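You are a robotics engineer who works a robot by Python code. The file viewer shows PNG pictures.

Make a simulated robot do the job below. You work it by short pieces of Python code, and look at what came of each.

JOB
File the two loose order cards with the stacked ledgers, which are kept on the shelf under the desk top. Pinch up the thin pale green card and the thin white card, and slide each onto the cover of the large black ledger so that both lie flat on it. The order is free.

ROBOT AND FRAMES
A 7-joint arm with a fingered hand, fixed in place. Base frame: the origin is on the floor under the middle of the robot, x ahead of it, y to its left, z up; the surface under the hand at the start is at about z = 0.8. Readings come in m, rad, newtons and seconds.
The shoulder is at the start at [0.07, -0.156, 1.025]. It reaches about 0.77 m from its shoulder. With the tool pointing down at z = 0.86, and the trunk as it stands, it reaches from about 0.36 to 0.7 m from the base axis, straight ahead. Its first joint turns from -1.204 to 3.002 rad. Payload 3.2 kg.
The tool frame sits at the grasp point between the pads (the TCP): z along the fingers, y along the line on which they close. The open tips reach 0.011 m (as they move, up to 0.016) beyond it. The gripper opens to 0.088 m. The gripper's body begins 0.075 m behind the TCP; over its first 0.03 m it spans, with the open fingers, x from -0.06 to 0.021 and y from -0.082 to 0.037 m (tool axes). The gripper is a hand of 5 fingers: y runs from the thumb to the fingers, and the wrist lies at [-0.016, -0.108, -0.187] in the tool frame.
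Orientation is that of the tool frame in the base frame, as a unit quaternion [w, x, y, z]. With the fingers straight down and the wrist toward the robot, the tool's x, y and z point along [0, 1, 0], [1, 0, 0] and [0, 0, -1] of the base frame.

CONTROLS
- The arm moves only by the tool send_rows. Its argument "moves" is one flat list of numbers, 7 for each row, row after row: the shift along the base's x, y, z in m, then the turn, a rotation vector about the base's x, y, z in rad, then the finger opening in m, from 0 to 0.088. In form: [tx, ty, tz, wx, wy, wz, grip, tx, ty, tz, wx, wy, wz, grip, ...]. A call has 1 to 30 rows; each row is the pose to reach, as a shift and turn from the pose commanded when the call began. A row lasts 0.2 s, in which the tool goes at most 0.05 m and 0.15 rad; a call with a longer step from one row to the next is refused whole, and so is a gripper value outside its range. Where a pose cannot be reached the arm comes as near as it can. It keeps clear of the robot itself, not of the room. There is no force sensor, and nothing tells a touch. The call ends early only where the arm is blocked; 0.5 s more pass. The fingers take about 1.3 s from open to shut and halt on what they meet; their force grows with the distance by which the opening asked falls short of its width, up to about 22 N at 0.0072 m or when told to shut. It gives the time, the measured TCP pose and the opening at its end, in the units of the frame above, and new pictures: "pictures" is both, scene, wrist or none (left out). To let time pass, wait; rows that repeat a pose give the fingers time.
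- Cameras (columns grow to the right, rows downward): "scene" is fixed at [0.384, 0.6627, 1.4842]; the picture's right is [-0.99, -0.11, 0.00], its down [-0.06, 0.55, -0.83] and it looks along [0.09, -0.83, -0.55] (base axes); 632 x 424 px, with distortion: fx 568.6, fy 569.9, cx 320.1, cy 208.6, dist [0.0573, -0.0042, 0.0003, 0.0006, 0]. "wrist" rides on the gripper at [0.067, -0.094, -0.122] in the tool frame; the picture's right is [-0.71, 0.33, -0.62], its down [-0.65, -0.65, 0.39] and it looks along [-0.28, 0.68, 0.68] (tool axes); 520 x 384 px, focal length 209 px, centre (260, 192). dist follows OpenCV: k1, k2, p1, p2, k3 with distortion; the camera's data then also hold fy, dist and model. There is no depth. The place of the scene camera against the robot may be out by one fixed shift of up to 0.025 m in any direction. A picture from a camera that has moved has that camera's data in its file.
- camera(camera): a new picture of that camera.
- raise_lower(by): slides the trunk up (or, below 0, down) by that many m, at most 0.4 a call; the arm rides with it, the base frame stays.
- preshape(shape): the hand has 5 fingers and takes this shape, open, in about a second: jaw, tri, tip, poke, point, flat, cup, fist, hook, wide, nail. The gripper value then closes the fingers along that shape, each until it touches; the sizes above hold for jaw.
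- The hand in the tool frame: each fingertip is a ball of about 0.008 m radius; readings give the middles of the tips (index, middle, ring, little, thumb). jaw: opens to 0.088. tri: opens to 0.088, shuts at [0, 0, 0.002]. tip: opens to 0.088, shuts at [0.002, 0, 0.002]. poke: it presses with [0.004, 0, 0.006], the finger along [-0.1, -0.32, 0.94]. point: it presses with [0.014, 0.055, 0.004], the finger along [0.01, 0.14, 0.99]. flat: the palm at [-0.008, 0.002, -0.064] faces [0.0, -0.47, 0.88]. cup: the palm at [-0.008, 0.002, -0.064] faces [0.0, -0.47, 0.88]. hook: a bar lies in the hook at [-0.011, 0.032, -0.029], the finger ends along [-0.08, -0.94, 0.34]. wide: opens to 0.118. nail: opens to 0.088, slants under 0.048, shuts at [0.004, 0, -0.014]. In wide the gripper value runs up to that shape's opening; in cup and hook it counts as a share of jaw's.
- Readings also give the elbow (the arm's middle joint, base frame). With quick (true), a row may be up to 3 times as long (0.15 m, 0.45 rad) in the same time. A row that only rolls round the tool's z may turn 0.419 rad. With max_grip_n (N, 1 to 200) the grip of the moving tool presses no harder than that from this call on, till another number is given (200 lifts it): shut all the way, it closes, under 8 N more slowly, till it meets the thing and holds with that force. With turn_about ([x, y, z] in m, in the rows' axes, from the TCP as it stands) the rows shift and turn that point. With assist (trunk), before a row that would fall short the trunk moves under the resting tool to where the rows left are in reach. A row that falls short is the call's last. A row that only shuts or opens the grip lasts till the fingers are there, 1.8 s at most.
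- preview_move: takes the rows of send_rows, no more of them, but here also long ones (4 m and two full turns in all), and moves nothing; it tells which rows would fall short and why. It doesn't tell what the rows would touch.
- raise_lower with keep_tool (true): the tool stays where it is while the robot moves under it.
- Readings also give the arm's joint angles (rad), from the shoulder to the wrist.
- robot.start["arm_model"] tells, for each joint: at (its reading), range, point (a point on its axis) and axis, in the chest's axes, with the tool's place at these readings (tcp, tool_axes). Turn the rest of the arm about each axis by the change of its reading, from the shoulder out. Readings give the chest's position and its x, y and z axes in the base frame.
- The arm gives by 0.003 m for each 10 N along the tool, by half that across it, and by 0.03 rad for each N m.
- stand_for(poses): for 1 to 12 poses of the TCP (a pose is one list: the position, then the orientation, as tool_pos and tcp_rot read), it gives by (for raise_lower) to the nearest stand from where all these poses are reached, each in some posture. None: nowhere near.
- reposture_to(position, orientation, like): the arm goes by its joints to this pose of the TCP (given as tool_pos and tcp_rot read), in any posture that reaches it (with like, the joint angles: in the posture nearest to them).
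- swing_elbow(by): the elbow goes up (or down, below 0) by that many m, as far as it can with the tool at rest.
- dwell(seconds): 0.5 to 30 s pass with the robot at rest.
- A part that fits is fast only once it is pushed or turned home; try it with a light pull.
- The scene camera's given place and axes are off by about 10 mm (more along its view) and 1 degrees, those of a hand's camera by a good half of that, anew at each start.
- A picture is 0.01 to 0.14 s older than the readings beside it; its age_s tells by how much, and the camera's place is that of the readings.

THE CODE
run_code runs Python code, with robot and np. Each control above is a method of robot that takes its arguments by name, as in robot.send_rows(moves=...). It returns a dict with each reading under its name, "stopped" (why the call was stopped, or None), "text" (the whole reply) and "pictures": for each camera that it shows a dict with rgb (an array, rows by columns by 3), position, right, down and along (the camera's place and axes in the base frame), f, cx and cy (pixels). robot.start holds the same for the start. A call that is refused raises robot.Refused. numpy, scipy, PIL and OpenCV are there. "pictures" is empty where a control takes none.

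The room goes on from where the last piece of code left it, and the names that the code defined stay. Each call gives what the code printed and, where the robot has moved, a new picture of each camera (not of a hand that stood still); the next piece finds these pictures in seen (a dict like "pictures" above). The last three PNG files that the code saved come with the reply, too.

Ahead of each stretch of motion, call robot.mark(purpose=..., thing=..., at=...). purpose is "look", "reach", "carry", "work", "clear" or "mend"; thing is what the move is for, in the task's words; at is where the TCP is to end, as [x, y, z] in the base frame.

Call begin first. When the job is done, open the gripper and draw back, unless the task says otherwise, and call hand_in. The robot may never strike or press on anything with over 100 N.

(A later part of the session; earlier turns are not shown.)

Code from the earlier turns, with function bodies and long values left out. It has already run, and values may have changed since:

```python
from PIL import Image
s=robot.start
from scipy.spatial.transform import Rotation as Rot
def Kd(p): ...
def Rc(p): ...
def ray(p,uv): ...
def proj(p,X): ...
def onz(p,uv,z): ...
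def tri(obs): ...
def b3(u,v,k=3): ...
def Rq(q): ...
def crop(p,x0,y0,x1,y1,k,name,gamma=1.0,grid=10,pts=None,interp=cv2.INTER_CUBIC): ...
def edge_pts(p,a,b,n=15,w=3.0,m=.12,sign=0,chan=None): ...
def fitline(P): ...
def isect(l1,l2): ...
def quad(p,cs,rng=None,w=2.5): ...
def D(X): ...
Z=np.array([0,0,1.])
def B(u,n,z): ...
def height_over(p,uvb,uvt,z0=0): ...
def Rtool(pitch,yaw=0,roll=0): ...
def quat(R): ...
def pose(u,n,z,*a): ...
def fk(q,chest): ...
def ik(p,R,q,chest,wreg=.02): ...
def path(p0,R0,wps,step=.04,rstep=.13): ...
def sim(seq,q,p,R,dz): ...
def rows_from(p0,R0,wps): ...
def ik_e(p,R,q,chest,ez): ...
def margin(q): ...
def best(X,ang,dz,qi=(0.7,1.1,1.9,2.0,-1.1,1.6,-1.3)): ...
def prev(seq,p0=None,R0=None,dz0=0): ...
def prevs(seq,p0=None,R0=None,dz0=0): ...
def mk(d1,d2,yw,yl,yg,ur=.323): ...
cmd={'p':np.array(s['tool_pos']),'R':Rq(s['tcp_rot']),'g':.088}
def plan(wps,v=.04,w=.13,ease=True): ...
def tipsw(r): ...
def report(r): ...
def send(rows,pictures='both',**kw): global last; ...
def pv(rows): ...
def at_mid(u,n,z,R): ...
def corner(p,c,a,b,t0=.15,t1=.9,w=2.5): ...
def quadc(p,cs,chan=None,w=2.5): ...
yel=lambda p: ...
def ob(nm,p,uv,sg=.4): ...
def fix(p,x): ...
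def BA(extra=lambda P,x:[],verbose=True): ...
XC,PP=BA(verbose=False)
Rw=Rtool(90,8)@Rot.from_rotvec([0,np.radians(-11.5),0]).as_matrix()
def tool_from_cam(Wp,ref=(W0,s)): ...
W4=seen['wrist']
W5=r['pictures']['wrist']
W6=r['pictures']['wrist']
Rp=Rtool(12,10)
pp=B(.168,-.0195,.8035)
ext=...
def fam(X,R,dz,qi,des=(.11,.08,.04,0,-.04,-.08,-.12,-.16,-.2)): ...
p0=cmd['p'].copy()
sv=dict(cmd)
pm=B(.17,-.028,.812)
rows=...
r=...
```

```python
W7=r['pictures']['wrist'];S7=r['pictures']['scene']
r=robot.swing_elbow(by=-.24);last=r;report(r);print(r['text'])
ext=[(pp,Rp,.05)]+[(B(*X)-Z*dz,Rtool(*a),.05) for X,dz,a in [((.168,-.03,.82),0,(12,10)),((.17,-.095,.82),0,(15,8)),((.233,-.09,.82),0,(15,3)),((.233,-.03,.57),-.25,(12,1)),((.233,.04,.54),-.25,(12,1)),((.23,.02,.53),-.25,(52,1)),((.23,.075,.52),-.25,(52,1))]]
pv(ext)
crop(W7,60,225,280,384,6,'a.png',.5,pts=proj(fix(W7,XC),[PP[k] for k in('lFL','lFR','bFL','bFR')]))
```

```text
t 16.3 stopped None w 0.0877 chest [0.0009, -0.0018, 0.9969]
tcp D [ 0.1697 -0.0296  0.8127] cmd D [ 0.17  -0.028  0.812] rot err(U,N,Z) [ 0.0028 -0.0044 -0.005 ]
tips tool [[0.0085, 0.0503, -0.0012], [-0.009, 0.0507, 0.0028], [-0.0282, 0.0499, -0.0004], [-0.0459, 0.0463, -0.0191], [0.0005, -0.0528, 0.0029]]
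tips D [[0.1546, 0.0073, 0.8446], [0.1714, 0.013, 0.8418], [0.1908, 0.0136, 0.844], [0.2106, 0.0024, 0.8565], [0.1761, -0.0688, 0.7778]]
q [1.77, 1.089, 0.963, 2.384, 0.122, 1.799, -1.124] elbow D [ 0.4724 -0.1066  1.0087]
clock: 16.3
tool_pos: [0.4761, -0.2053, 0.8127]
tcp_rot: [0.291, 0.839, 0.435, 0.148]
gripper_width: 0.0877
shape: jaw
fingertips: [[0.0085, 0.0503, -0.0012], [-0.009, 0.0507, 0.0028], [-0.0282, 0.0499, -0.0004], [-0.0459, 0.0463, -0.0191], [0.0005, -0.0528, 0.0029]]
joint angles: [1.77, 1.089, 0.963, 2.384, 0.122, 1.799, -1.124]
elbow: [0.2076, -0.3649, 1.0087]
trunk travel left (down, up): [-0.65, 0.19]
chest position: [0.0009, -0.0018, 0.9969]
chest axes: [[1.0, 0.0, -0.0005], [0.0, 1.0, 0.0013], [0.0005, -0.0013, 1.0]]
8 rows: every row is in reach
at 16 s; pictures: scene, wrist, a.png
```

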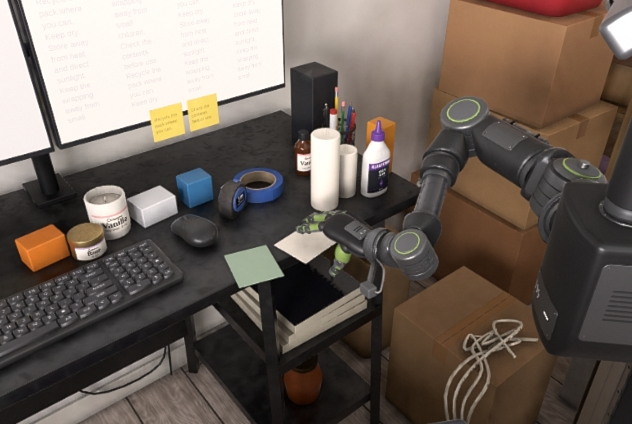

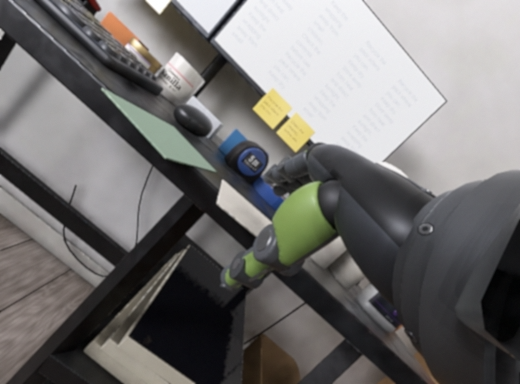

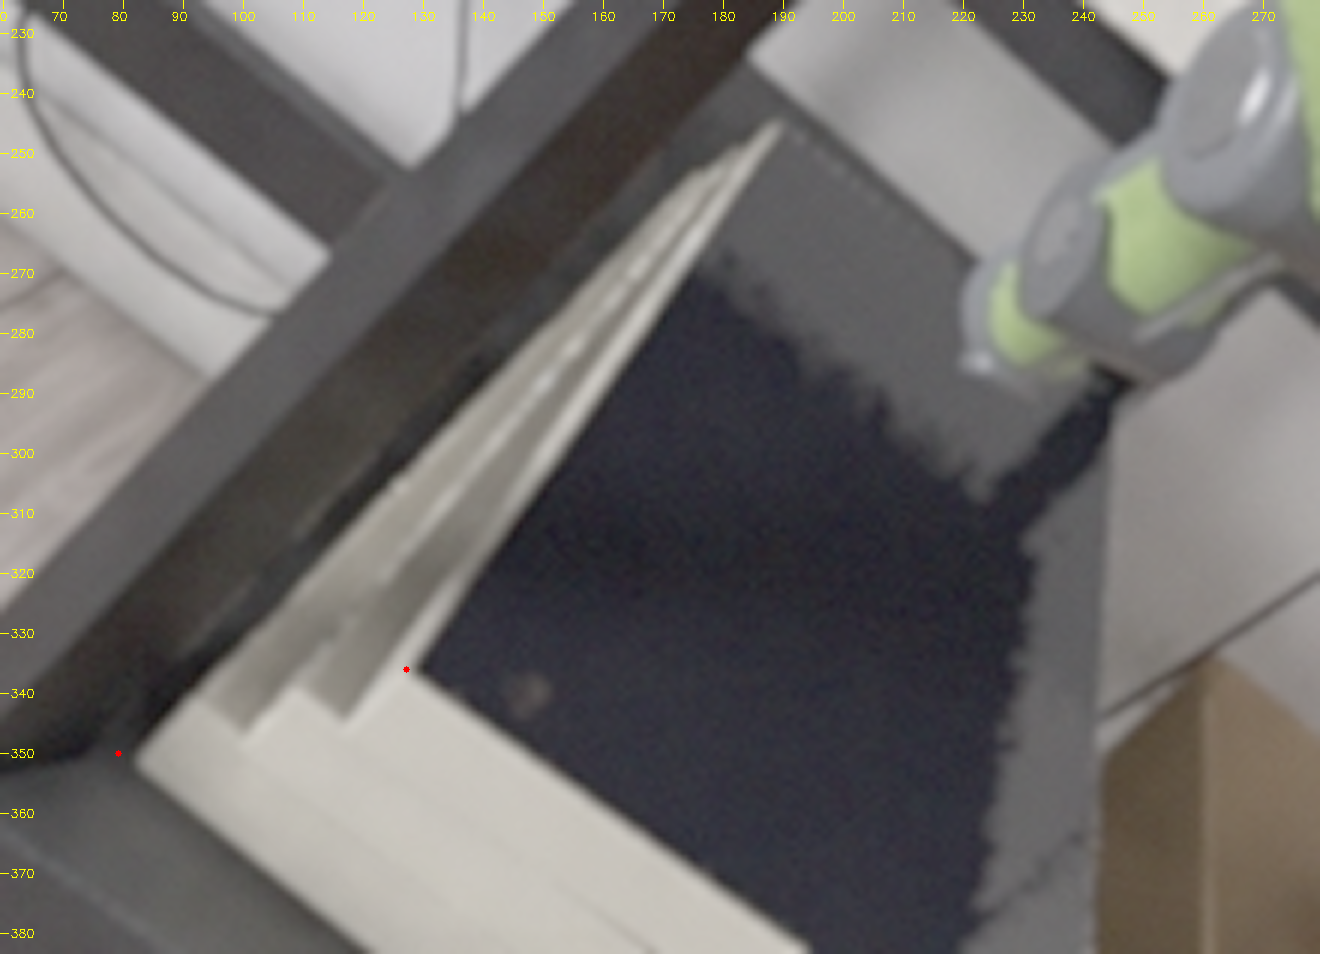

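```python
r=robot.preshape(shape='tri');last=r;report(r)
rows=plan([(pp,Rp,.088)],w=.14)
ext=[(B(*X)-Z*dz,Rtool(*a),.05) for X,dz,a in [((.168,-.03,.82),0,(12,10)),((.17,-.06,.82),0,(13,9)),((.17,-.095,.82),0,(15,8)),((.233,-.09,.82),0,(15,3)),((.233,-.03,.57),-.25,(12,1)),((.233,.04,.54),-.25,(12,1)),((.23,.02,.53),-.25,(52,1)),((.23,.075,.52),-.25,(52,1))]]
if pv(rows+ext):
    robot.mark(purpose='reach',thing='white card',at=[float(x) for x in pp])
    r=send(rows)
    a=crop(r['pictures']['wrist'],160,120,320,320,4,None,.7);b=crop(r['pictures']['scene'],260,200,360,300,8,None,.7)
    Image.fromarray(np.hstack([a,b])).save('a.png')
```

```text
t 17.2 stopped None w 0.0878 chest [0.0008, -0.0018, 0.9969]
tcp D [ 0.1697 -0.0296  0.8127] cmd D [ 0.17  -0.028  0.812] rot err(U,N,Z) [ 0.0028 -0.0044 -0.005 ]
tips tool [[0.0102, 0.0498, -0.0011], [-0.009, 0.0507, 0.0028], [-0.0289, -0.0035, -0.0435], [-0.0422, -0.0068, -0.0482], [0.0005, -0.0528, 0.0029]]
tips D [[0.153, 0.0066, 0.8443], [0.1714, 0.013, 0.8418], [0.203, -0.0539, 0.8449], [0.2171, -0.0571, 0.8466], [0.1761, -0.0688, 0.7778]]
q [1.77, 1.089, 0.963, 2.382, 0.122, 1.799, -1.122] elbow D [ 0.4724 -0.1066  1.0087]
14 rows: every row is in reach

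t 18.9 stopped None w 0.0878 chest [0.0009, -0.0015, 0.9951]
tcp D [ 0.1677 -0.0212  0.8048] cmd D [ 0.168  -0.0195  0.8035] rot err(U,N,Z) [-0.0007  0.0017 -0.0036]
tips tool [[0.0102, 0.0498, -0.0011], [-0.009, 0.0507, 0.0028], [-0.0274, -0.004, -0.0468], [-0.0417, -0.0075, -0.0514], [0.0005, -0.0528, 0.0029]]
tips D [[0.1562, -0.0138, 0.8538], [0.1744, -0.0066, 0.8538], [0.2027, -0.0625, 0.8106], [0.2176, -0.0652, 0.8081], [0.1685, -0.0294, 0.7526]]
q [0.976, 0.951, 1.312, 1.976, -0.963, 2.014, -1.208] elbow D [ 0.4608 -0.1244  0.8948]
at 19 s; pictures: scene, wrist, a.png
```

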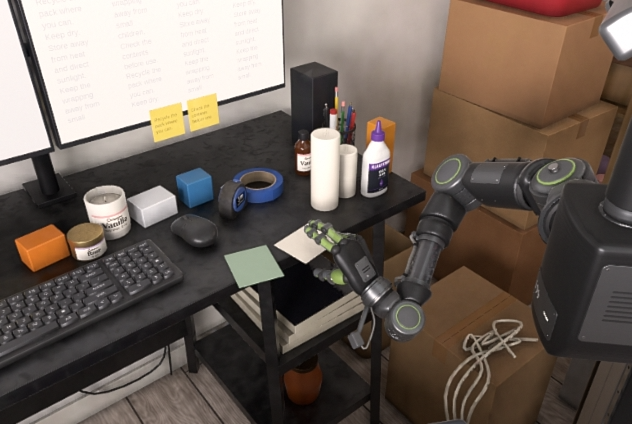

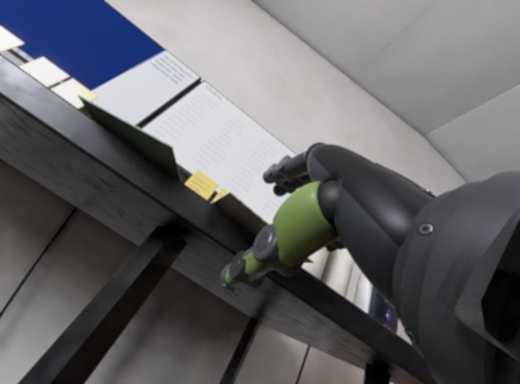

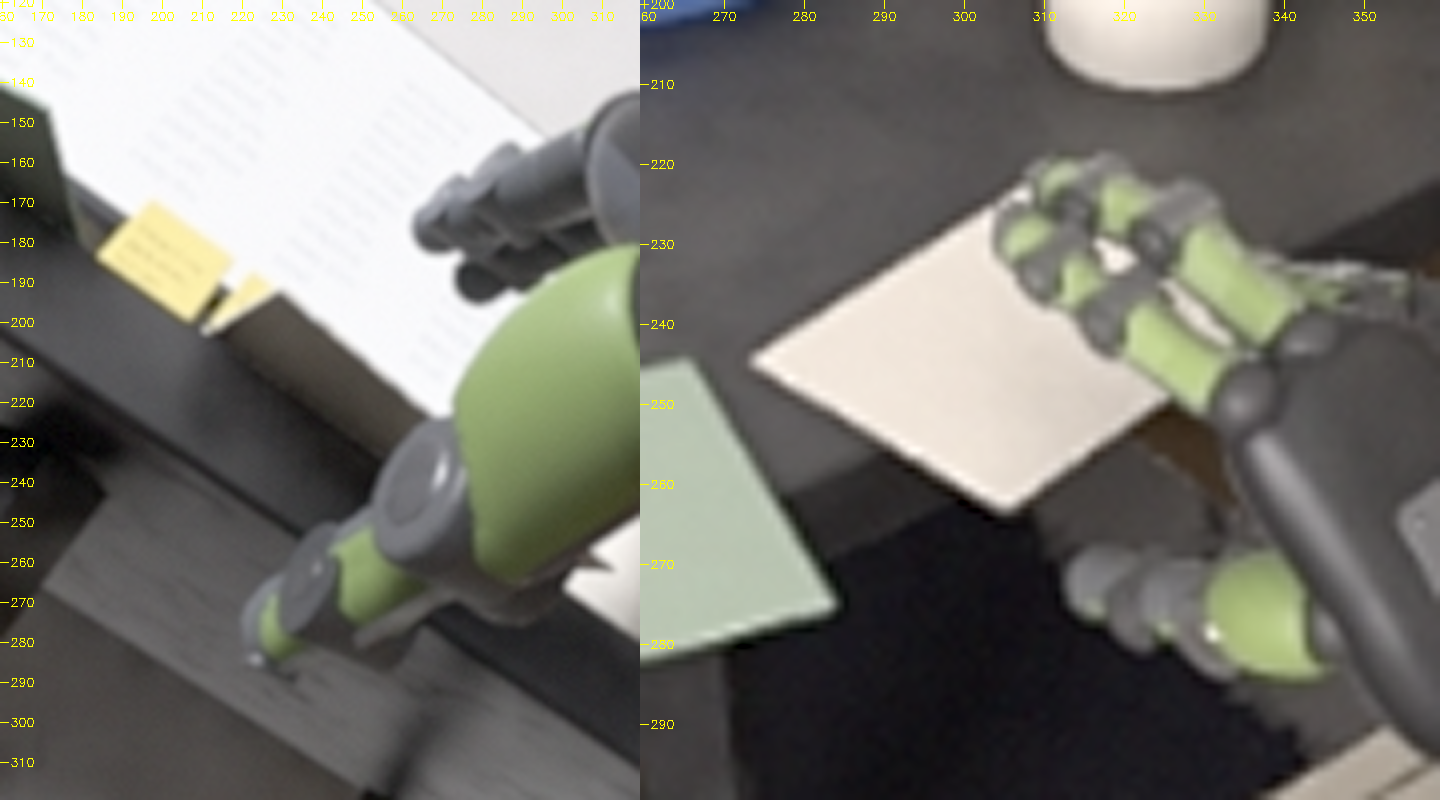

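```python
W8=r['pictures']['wrist'];S8=r['pictures']['scene'];r8=r
cS=[corner(S8,(272.6,244.3),(305.5,263.8),(303,226.5)),corner(S8,(305.5,263.8),(272.6,244.3),(324,250.5))]
X,e_=tri([(fix(S8,XC),cS[1]),(fix(W8,XC),(229.3,192.3))]);print(D(X),e_)
c0,c3=[D(onz(fix(S8,XC),a,.8038))[:2] for a in cS]
e=(c0-c3)/np.linalg.norm(c0-c3);f=np.array([e[1],-e[0]]);print(c0,c3,np.degrees(np.arctan2(-e[0],e[1])),'centre',(c0+c3)/2+f*.0505,'near right',c3+f*.101)
WC=np.array([B(*c,.8038) for c in(c0,c0+f*.101,c3+f*.101,c3)])
print((WC-np.array(r['tool_pos']))@Rq(r['tcp_rot']))
print(proj(fix(W8,XC),WC))
pts=np.vstack([proj(fix(W8,XC),WC)]+[proj(fix(W8,XC),[B(u,-.003,z) for u in np.arange(0,.4,.02)]) for z in(.803,.78)])
crop(W8,160,150,360,330,6,'a.png',.5,pts=pts)
```

```text
[ 0.1322 -0.0388  0.8024] [np.float64(0.0006160144395248655), np.float64(0.0006160144395249578)]
[0.1164 0.0451] [ 0.1304 -0.0403] 9.318502587090489 centre [0.1733 0.0105] near right [ 0.2301 -0.024 ]
[[ 0.0393  0.0144  0.0726]
 [-0.0617  0.0144  0.0718]
 [-0.061  -0.0037 -0.0129]
 [ 0.04   -0.0037 -0.012 ]]
[[195.7338 209.1695]
 [261.5429 259.8039]
 [313.7001 261.3797]
 [228.1202 188.7293]]
at 19 s; pictures: a.png
```

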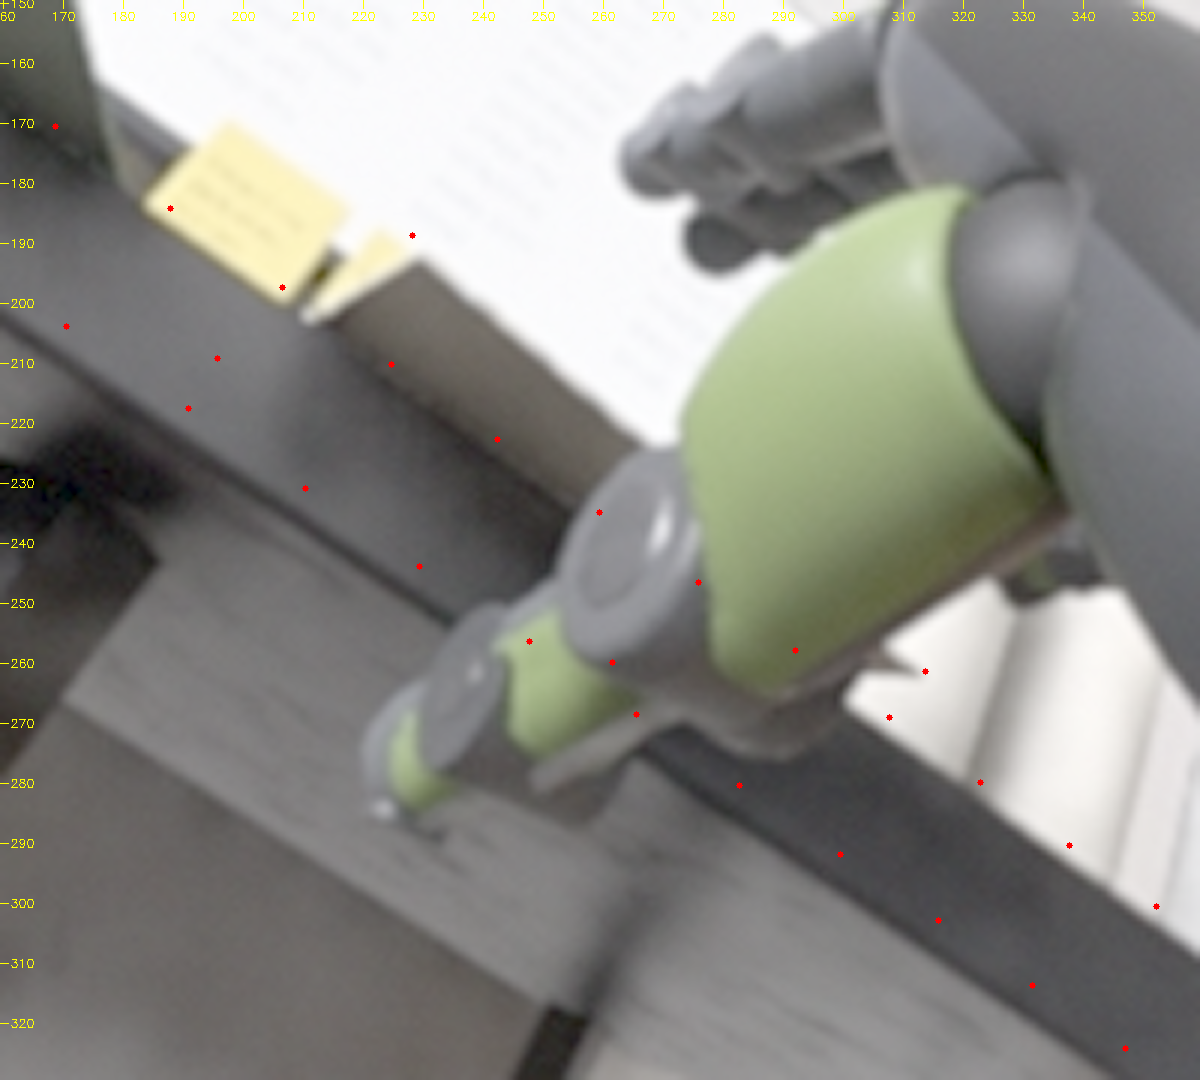

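```python
p=cmd['p']-Z*.001
robot.mark(purpose='reach',thing='white card',at=[float(x) for x in p])
r=send([(p,Rp,.06),(p,Rp,0.)],max_grip_n=10)
def two(r,wb,sb,name='a.png',g=.7):
    a=crop(r['pictures']['wrist'],wb[0],wb[1],wb[0]+200,wb[1]+200,4,None,g);b=crop(r['pictures']['scene'],sb[0],sb[1],sb[0]+100,sb[1]+100,8,None,g)
    Image.fromarray(np.hstack([a,b])).save(name)
two(r,(160,120),(260,200))
```

```text
t 23.1 stopped None w 0.0233 chest [0.0007, -0.0013, 0.9954]
tcp D [ 0.1674 -0.0212  0.8043] cmd D [ 0.168  -0.0195  0.8025] rot err(U,N,Z) [-0.0006  0.002  -0.0011]
tips tool [[0.0098, 0.0457, 0.0001], [-0.0092, 0.0038, 0.0042], [-0.0279, -0.0041, -0.0475], [-0.0418, -0.0067, -0.0545], [0.0, -0.0095, 0.0018]]
tips D [[0.1562, -0.0134, 0.849], [0.1757, -0.0148, 0.8071], [0.2031, -0.063, 0.8101], [0.2181, -0.0679, 0.809], [0.1675, -0.0214, 0.7946]]
q [0.946, 0.955, 1.346, 1.972, -0.979, 2.0, -1.215] elbow D [ 0.46   -0.1276  0.8957]
at 23 s; pictures: scene, wrist, a.png
```

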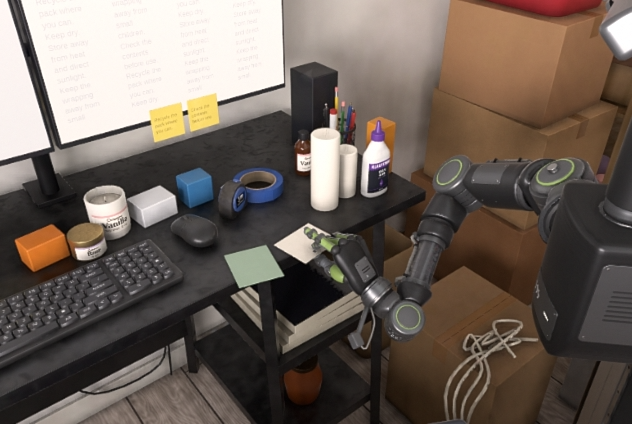

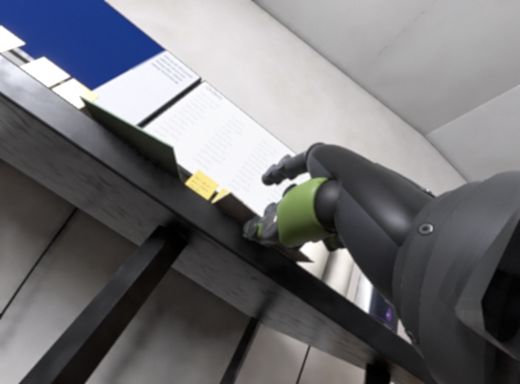

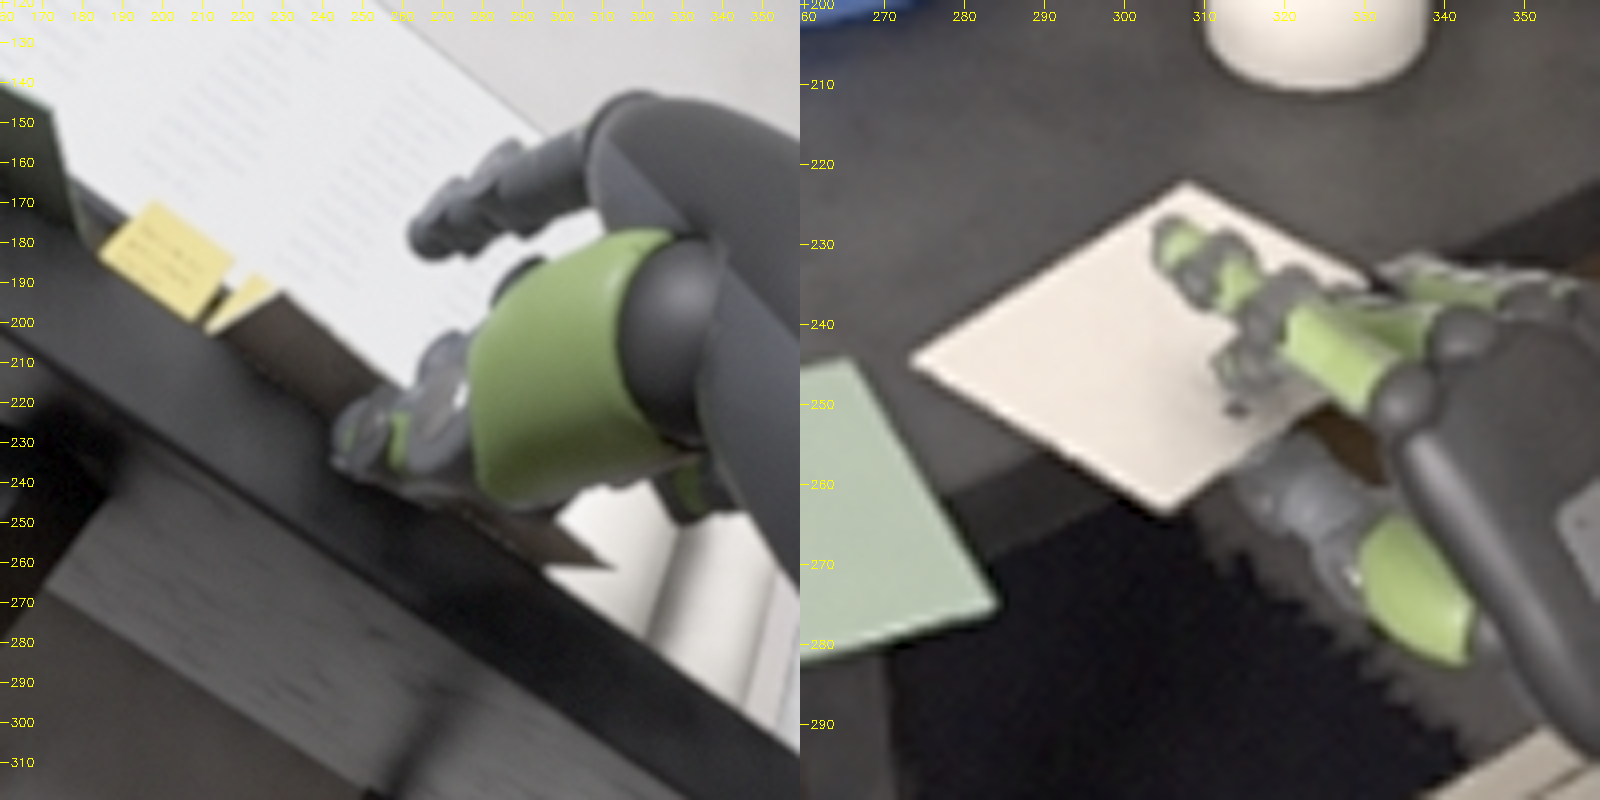

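```python
print(r['text'])
a=crop(seen['wrist'],230,140,340,260,7,None,.6);b=crop(seen['scene'],290,210,360,294,10,None,.7)
Image.fromarray(np.hstack([a,b])).save('a.png')
print(np.abs(seen['wrist']['rgb'].astype(float)-r['pictures']['wrist']['rgb'])[160:200,255:300].mean())
```

```text
clock: 23.1
tool_pos: [0.4836, -0.2096, 0.8043]
tcp_rot: [0.558, 0.69, 0.358, 0.291]
gripper_width: 0.0233
shape: tri
fingertips: [[0.0098, 0.0457, 0.0001], [-0.0092, 0.0038, 0.0042], [-0.0279, -0.0041, -0.0475], [-0.0418, -0.0067, -0.0545], [0.0, -0.0095, 0.0018]]
joint angles: [0.946, 0.955, 1.346, 1.972, -0.979, 2.0, -1.215]
elbow: [0.2015, -0.3412, 0.8957]
joints allow a turn about the tool's z of: [1.745, -1.745]
trunk travel left (down, up): [-0.622, 0.218]
chest position: [0.0007, -0.0013, 0.9954]
chest axes: [[1.0, 0.0, -0.0003], [0.0, 1.0, 0.0013], [0.0003, -0.0013, 1.0]]
15.068148148148149
at 23 s; pictures: a.png
```

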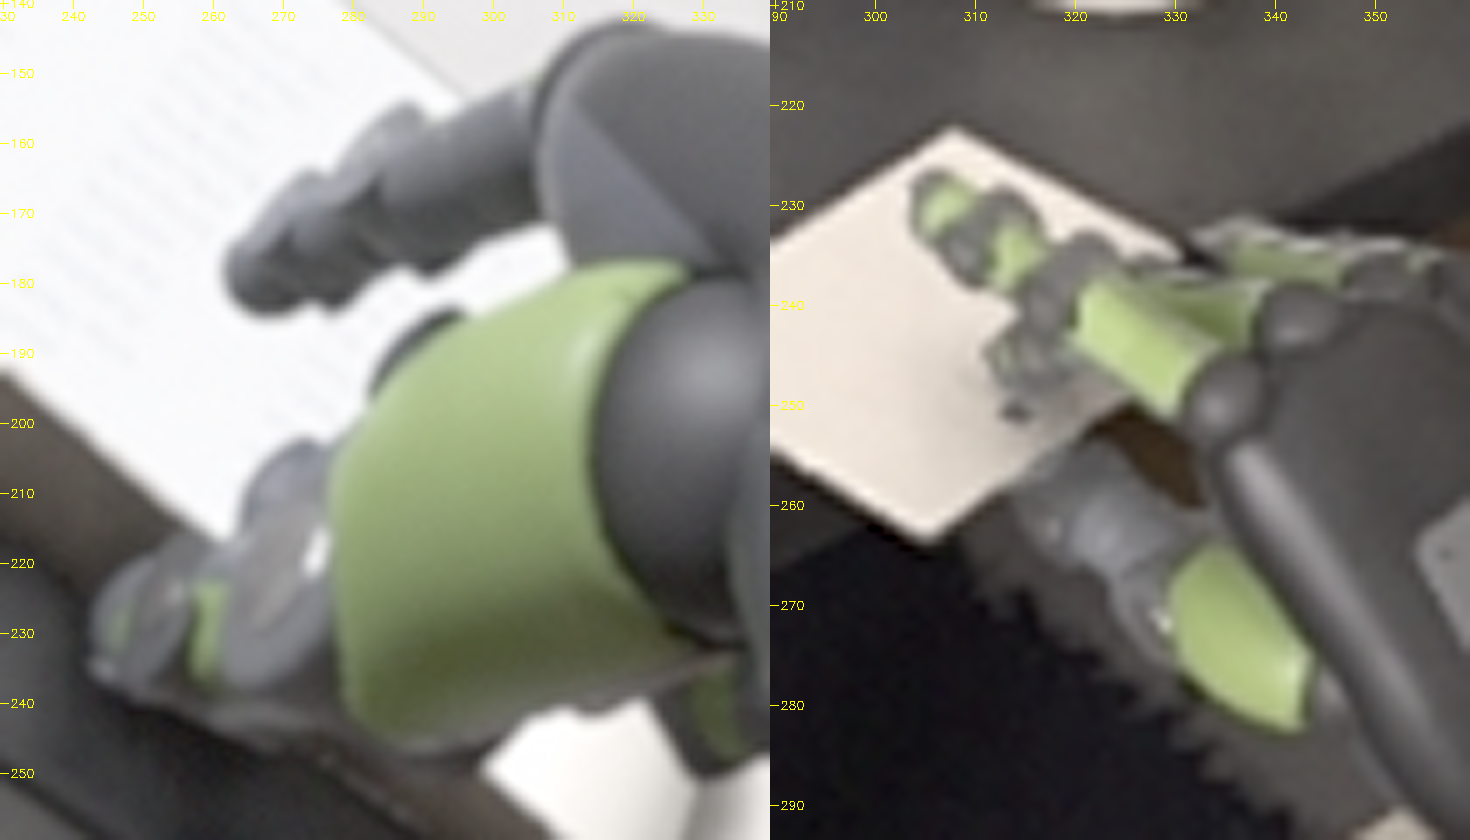

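```python
robot.mark(purpose='mend',thing='white card',at=[float(x) for x in cmd['p']])
r=send([(cmd['p'],Rp,.025)],max_grip_n=200)
two(r,(160,120),(260,200))
```

```text
t 24.7 stopped None w 0.0153 chest [0.0007, -0.0012, 0.9953]
tcp D [ 0.1668 -0.0202  0.8036] cmd D [ 0.168  -0.0195  0.8025] rot err(U,N,Z) [-0.0033  0.0028 -0.0012]
tips tool [[0.0089, 0.0347, 0.0018], [-0.009, 0.0043, 0.0042], [-0.0279, -0.0041, -0.0475], [-0.0418, -0.0067, -0.0545], [-0.0004, -0.0109, 0.002]]
tips D [[0.1566, -0.0127, 0.8372], [0.1748, -0.0137, 0.8069], [0.2025, -0.0619, 0.8095], [0.2174, -0.0668, 0.8084], [0.1672, -0.0204, 0.7925]]
q [0.944, 0.953, 1.346, 1.97, -0.979, 2.0, -1.213] elbow D [ 0.4597 -0.1292  0.8945]
at 25 s; pictures: scene, wrist, a.png
```

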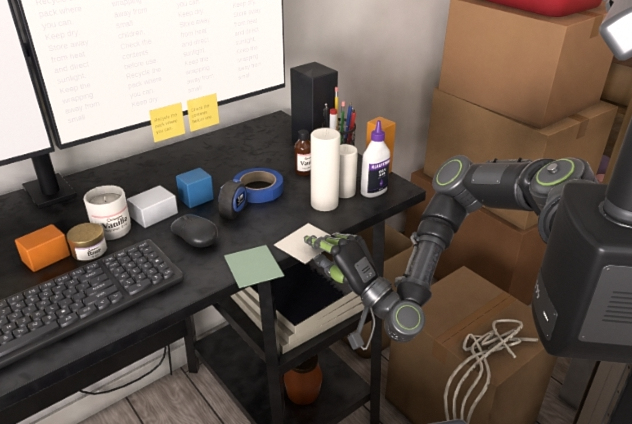

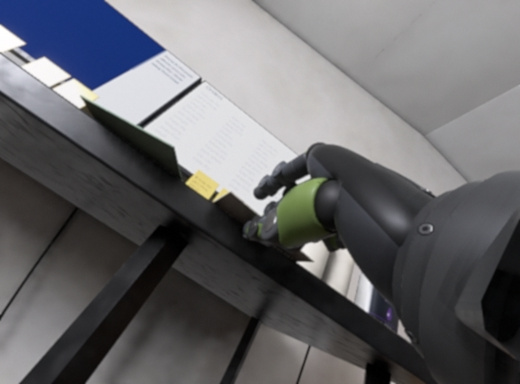

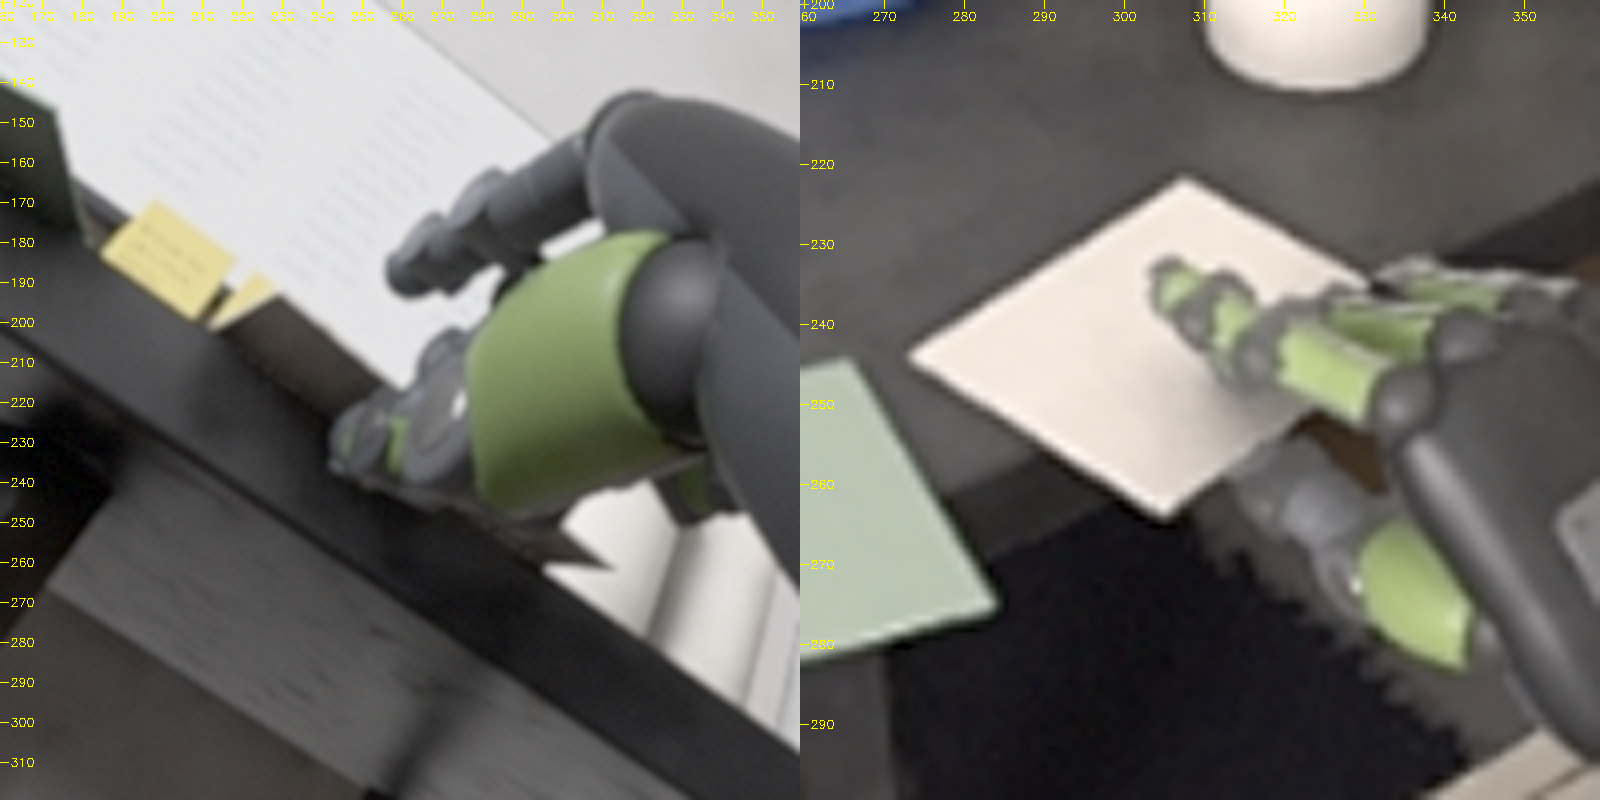

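```python
robot.mark(purpose='reach',thing='white card',at=[float(x) for x in cmd['p']])
r=send([(cmd['p'],Rp,0.)])
two(r,(160,120),(260,200))
```

```text
t 26.5 stopped None w 0.009 chest [0.0008, -0.0013, 0.9953]
tcp D [ 0.1667 -0.0199  0.8035] cmd D [ 0.168  -0.0195  0.8025] rot err(U,N,Z) [-0.0033  0.0028 -0.0012]
tips tool [[0.0093, 0.0192, 0.0028], [-0.0096, 0.0044, 0.0033], [-0.0279, -0.0041, -0.0475], [-0.0433, -0.007, -0.0528], [0.0005, -0.0143, 0.003]]
tips D [[0.1565, -0.0149, 0.8217], [0.1755, -0.0142, 0.8071], [0.2024, -0.0617, 0.8094], [0.2186, -0.0648, 0.8076], [0.1662, -0.0201, 0.7889]]
q [0.944, 0.953, 1.346, 1.97, -0.979, 2.0, -1.213] elbow D [ 0.4608 -0.1266  0.8923]
at 26 s; pictures: scene, wrist, a.png
```

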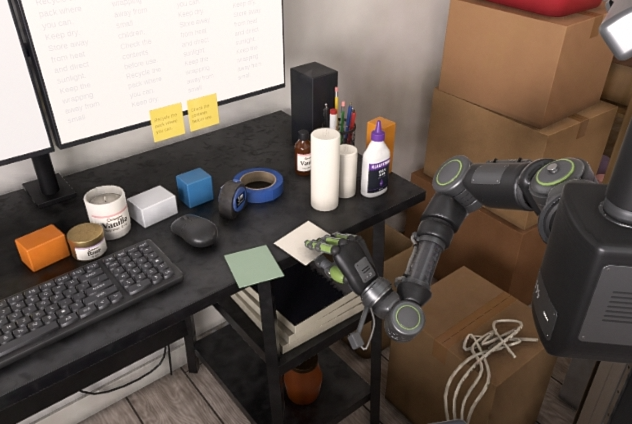

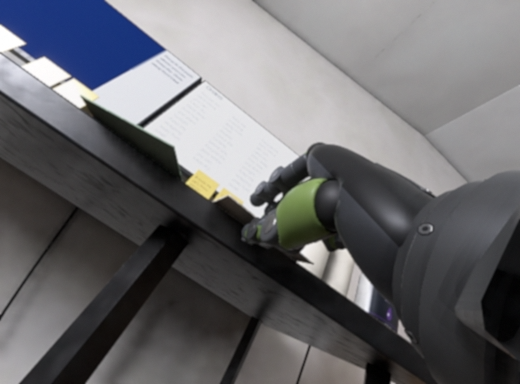

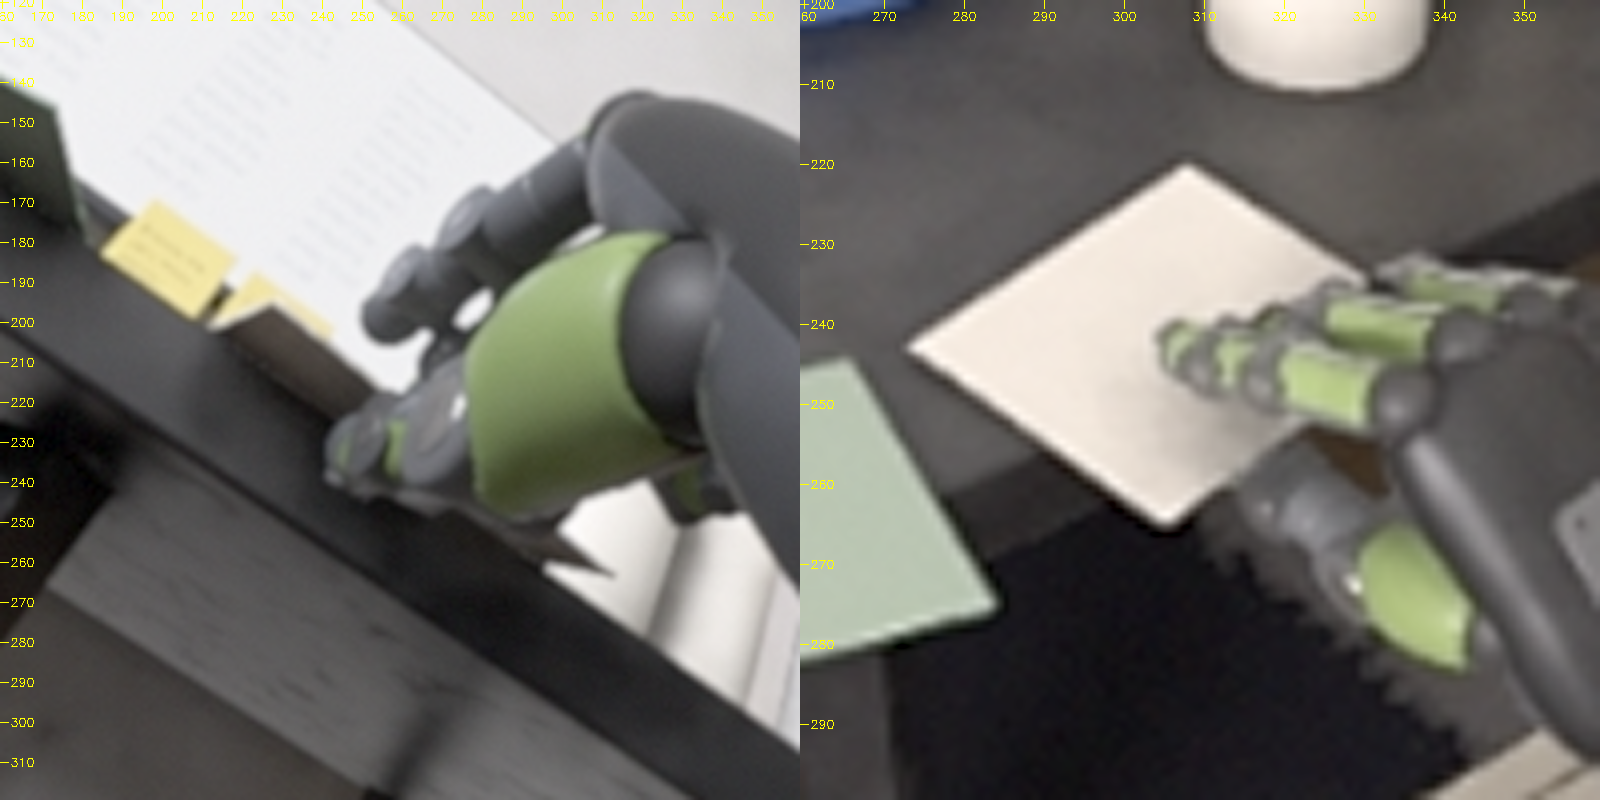

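```python
r=robot.dwell(seconds=1.6);last=r;report(r)
r['pictures']={'wrist':robot.camera(camera='wrist')['pictures']['wrist'],'scene':robot.camera(camera='scene')['pictures']['scene']}
two(r,(160,120),(260,200))
```

```text
t 28.1 stopped None w 0.0042 chest [0.0008, -0.0013, 0.9953]
tcp D [ 0.1667 -0.0199  0.8035] cmd D [ 0.168  -0.0195  0.8025] rot err(U,N,Z) [-0.0019  0.0021 -0.0043]
tips tool [[0.0092, 0.0086, 0.0002], [-0.0091, 0.0065, 0.004], [-0.0279, -0.0041, -0.0475], [-0.0433, -0.007, -0.0528], [0.0005, -0.0143, 0.003]]
tips D [[0.1574, -0.0195, 0.8119], [0.1748, -0.0132, 0.809], [0.2023, -0.0618, 0.8094], [0.2184, -0.0649, 0.8076], [0.1662, -0.0201, 0.7889]]
q [0.944, 0.953, 1.346, 1.97, -0.979, 2.0, -1.213] elbow D [ 0.4615 -0.1283  0.8938]
at 28 s; pictures: scene, wrist, a.png
```

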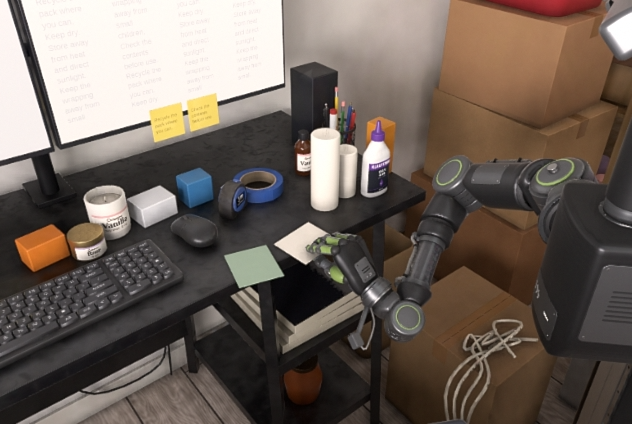

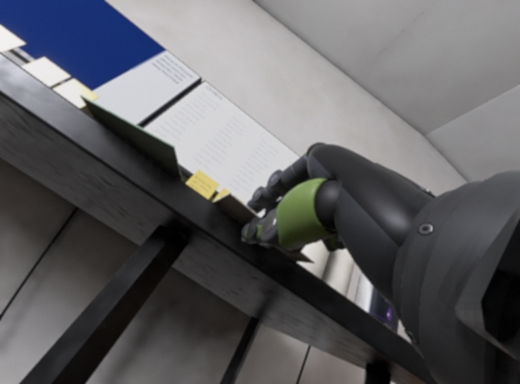

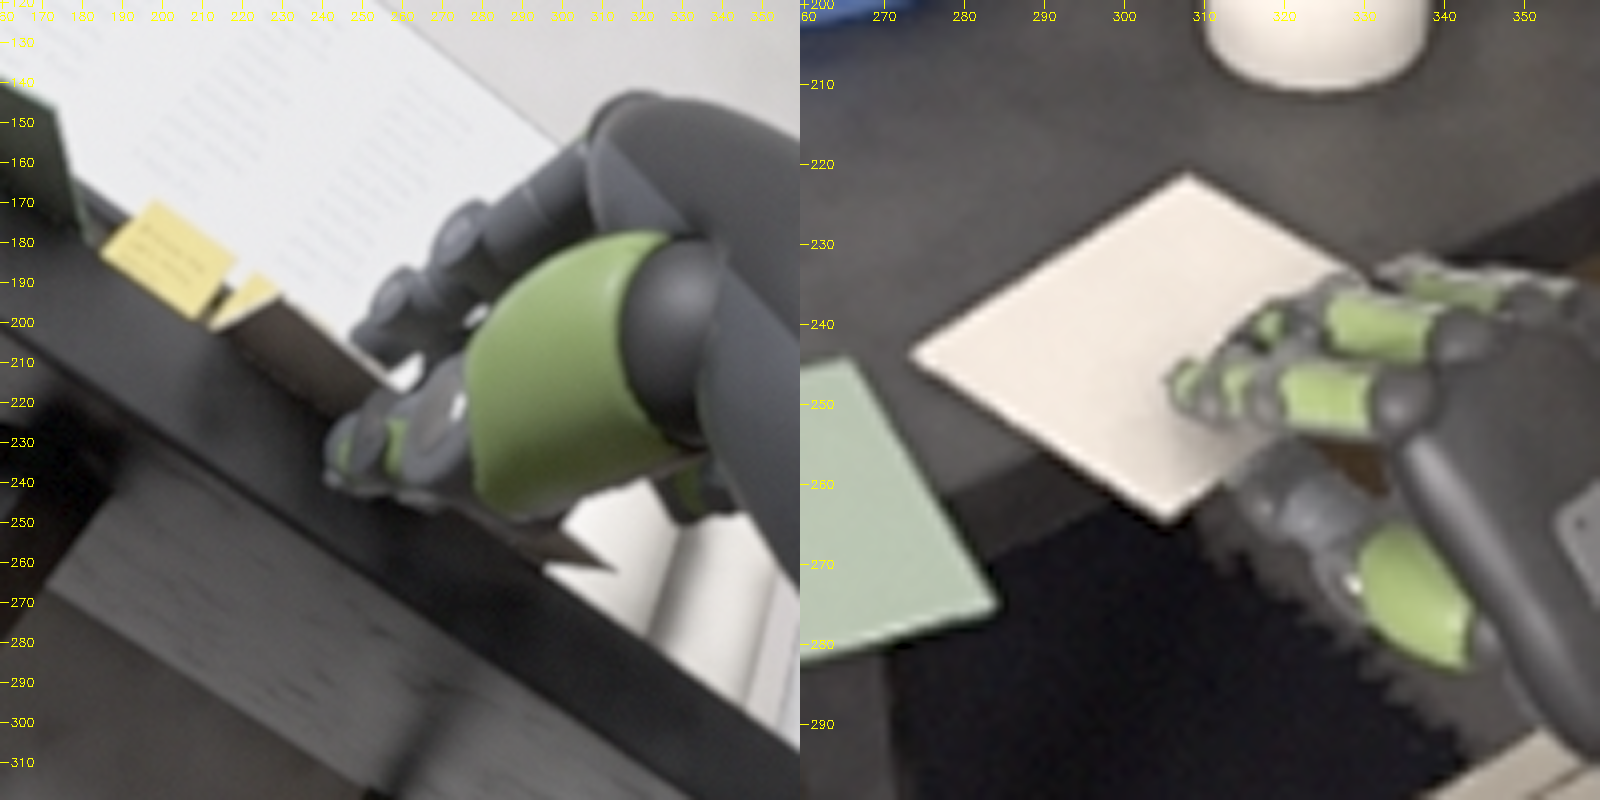

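```python
def snap(r):
    r['pictures']={'wrist':robot.camera(camera='wrist')['pictures']['wrist'],'scene':robot.camera(camera='scene')['pictures']['scene']};return r
r=robot.dwell(seconds=1.0);last=r;report(r);snap(r)
a=crop(r['pictures']['wrist'],200,170,320,280,7,None,.45);b=crop(r['pictures']['scene'],290,210,360,287,10,None,.7)
Image.fromarray(np.hstack([a,b])).save('a.png')
```

```text
t 29.1 stopped None w 0.0001 chest [0.0007, -0.0013, 0.9954]
tcp D [ 0.167  -0.0199  0.8039] cmd D [ 0.168  -0.0195  0.8025] rot err(U,N,Z) [-0.0016  0.0039  0.0006]
tips tool [[0.0115, 0.0034, 0.0003], [-0.0089, 0.005, 0.0032], [-0.0285, -0.0038, -0.0511], [-0.0418, -0.0068, -0.0552], [0.0, -0.0066, 0.0006]]
tips D [[0.1555, -0.021, 0.8072], [0.1751, -0.0143, 0.8081], [0.204, -0.065, 0.8107], [0.2179, -0.0672, 0.8086], [0.1671, -0.0207, 0.7973]]
q [0.944, 0.953, 1.346, 1.97, -0.981, 2.002, -1.213] elbow D [ 0.4615 -0.1283  0.8938]
at 29 s; pictures: scene, wrist, a.png
```

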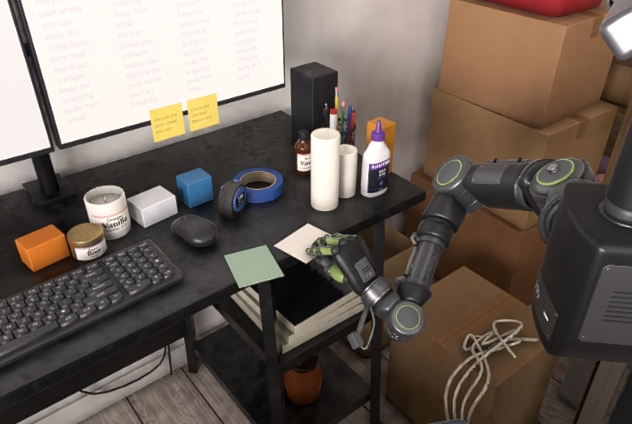

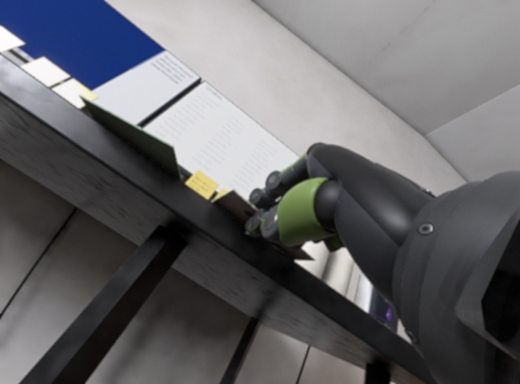

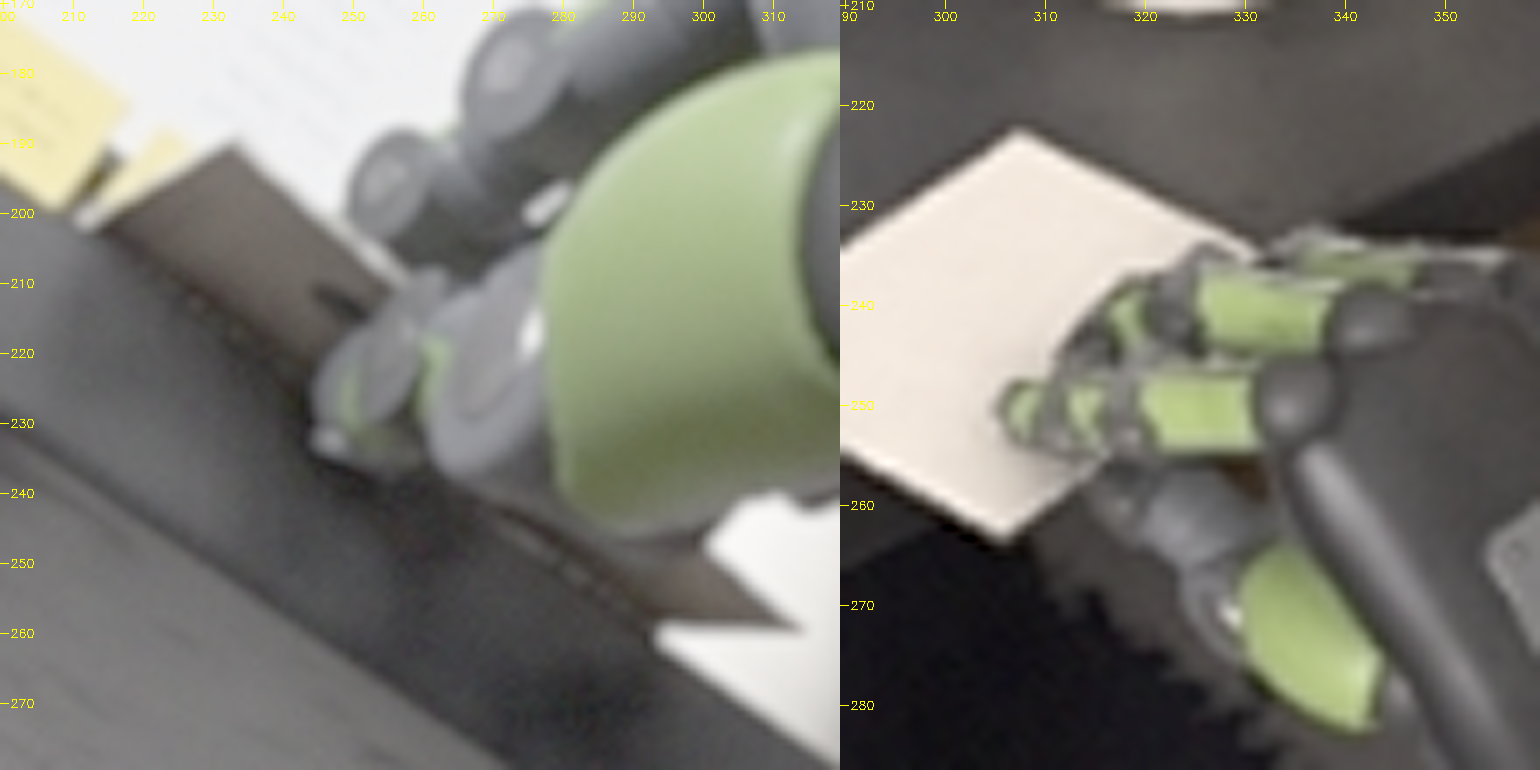

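```python
p=cmd['p'].copy()
robot.mark(purpose='carry',thing='white card',at=[float(x) for x in B(.235,.04,.545)])
r=send([(p+Z*d,Rp,0.) for d in (.005,.013,.021,.025)])
two(r,(160,120),(260,190))
```

```text
t 30.8 stopped None w 0.0002 chest [0.0007, -0.0022, 0.9956]
tcp D [ 0.1667 -0.0202  0.8275] cmd D [ 0.168  -0.0195  0.8275] rot err(U,N,Z) [-0.0021  0.0024 -0.0005]
tips tool [[0.0067, 0.0048, 0.0004], [-0.008, 0.004, 0.0027], [-0.0282, -0.0035, -0.0557], [-0.0418, -0.006, -0.0592], [0.0, -0.0066, 0.0006]]
tips D [[0.1599, -0.02, 0.8321], [0.174, -0.0154, 0.8308], [0.2041, -0.0697, 0.8357], [0.2182, -0.0712, 0.8339], [0.1669, -0.021, 0.8209]]
q [0.916, 1.0, 1.435, 2.046, -1.002, 1.96, -1.283] elbow D [ 0.4757 -0.1286  0.896 ]
at 31 s; pictures: scene, wrist, a.png
```

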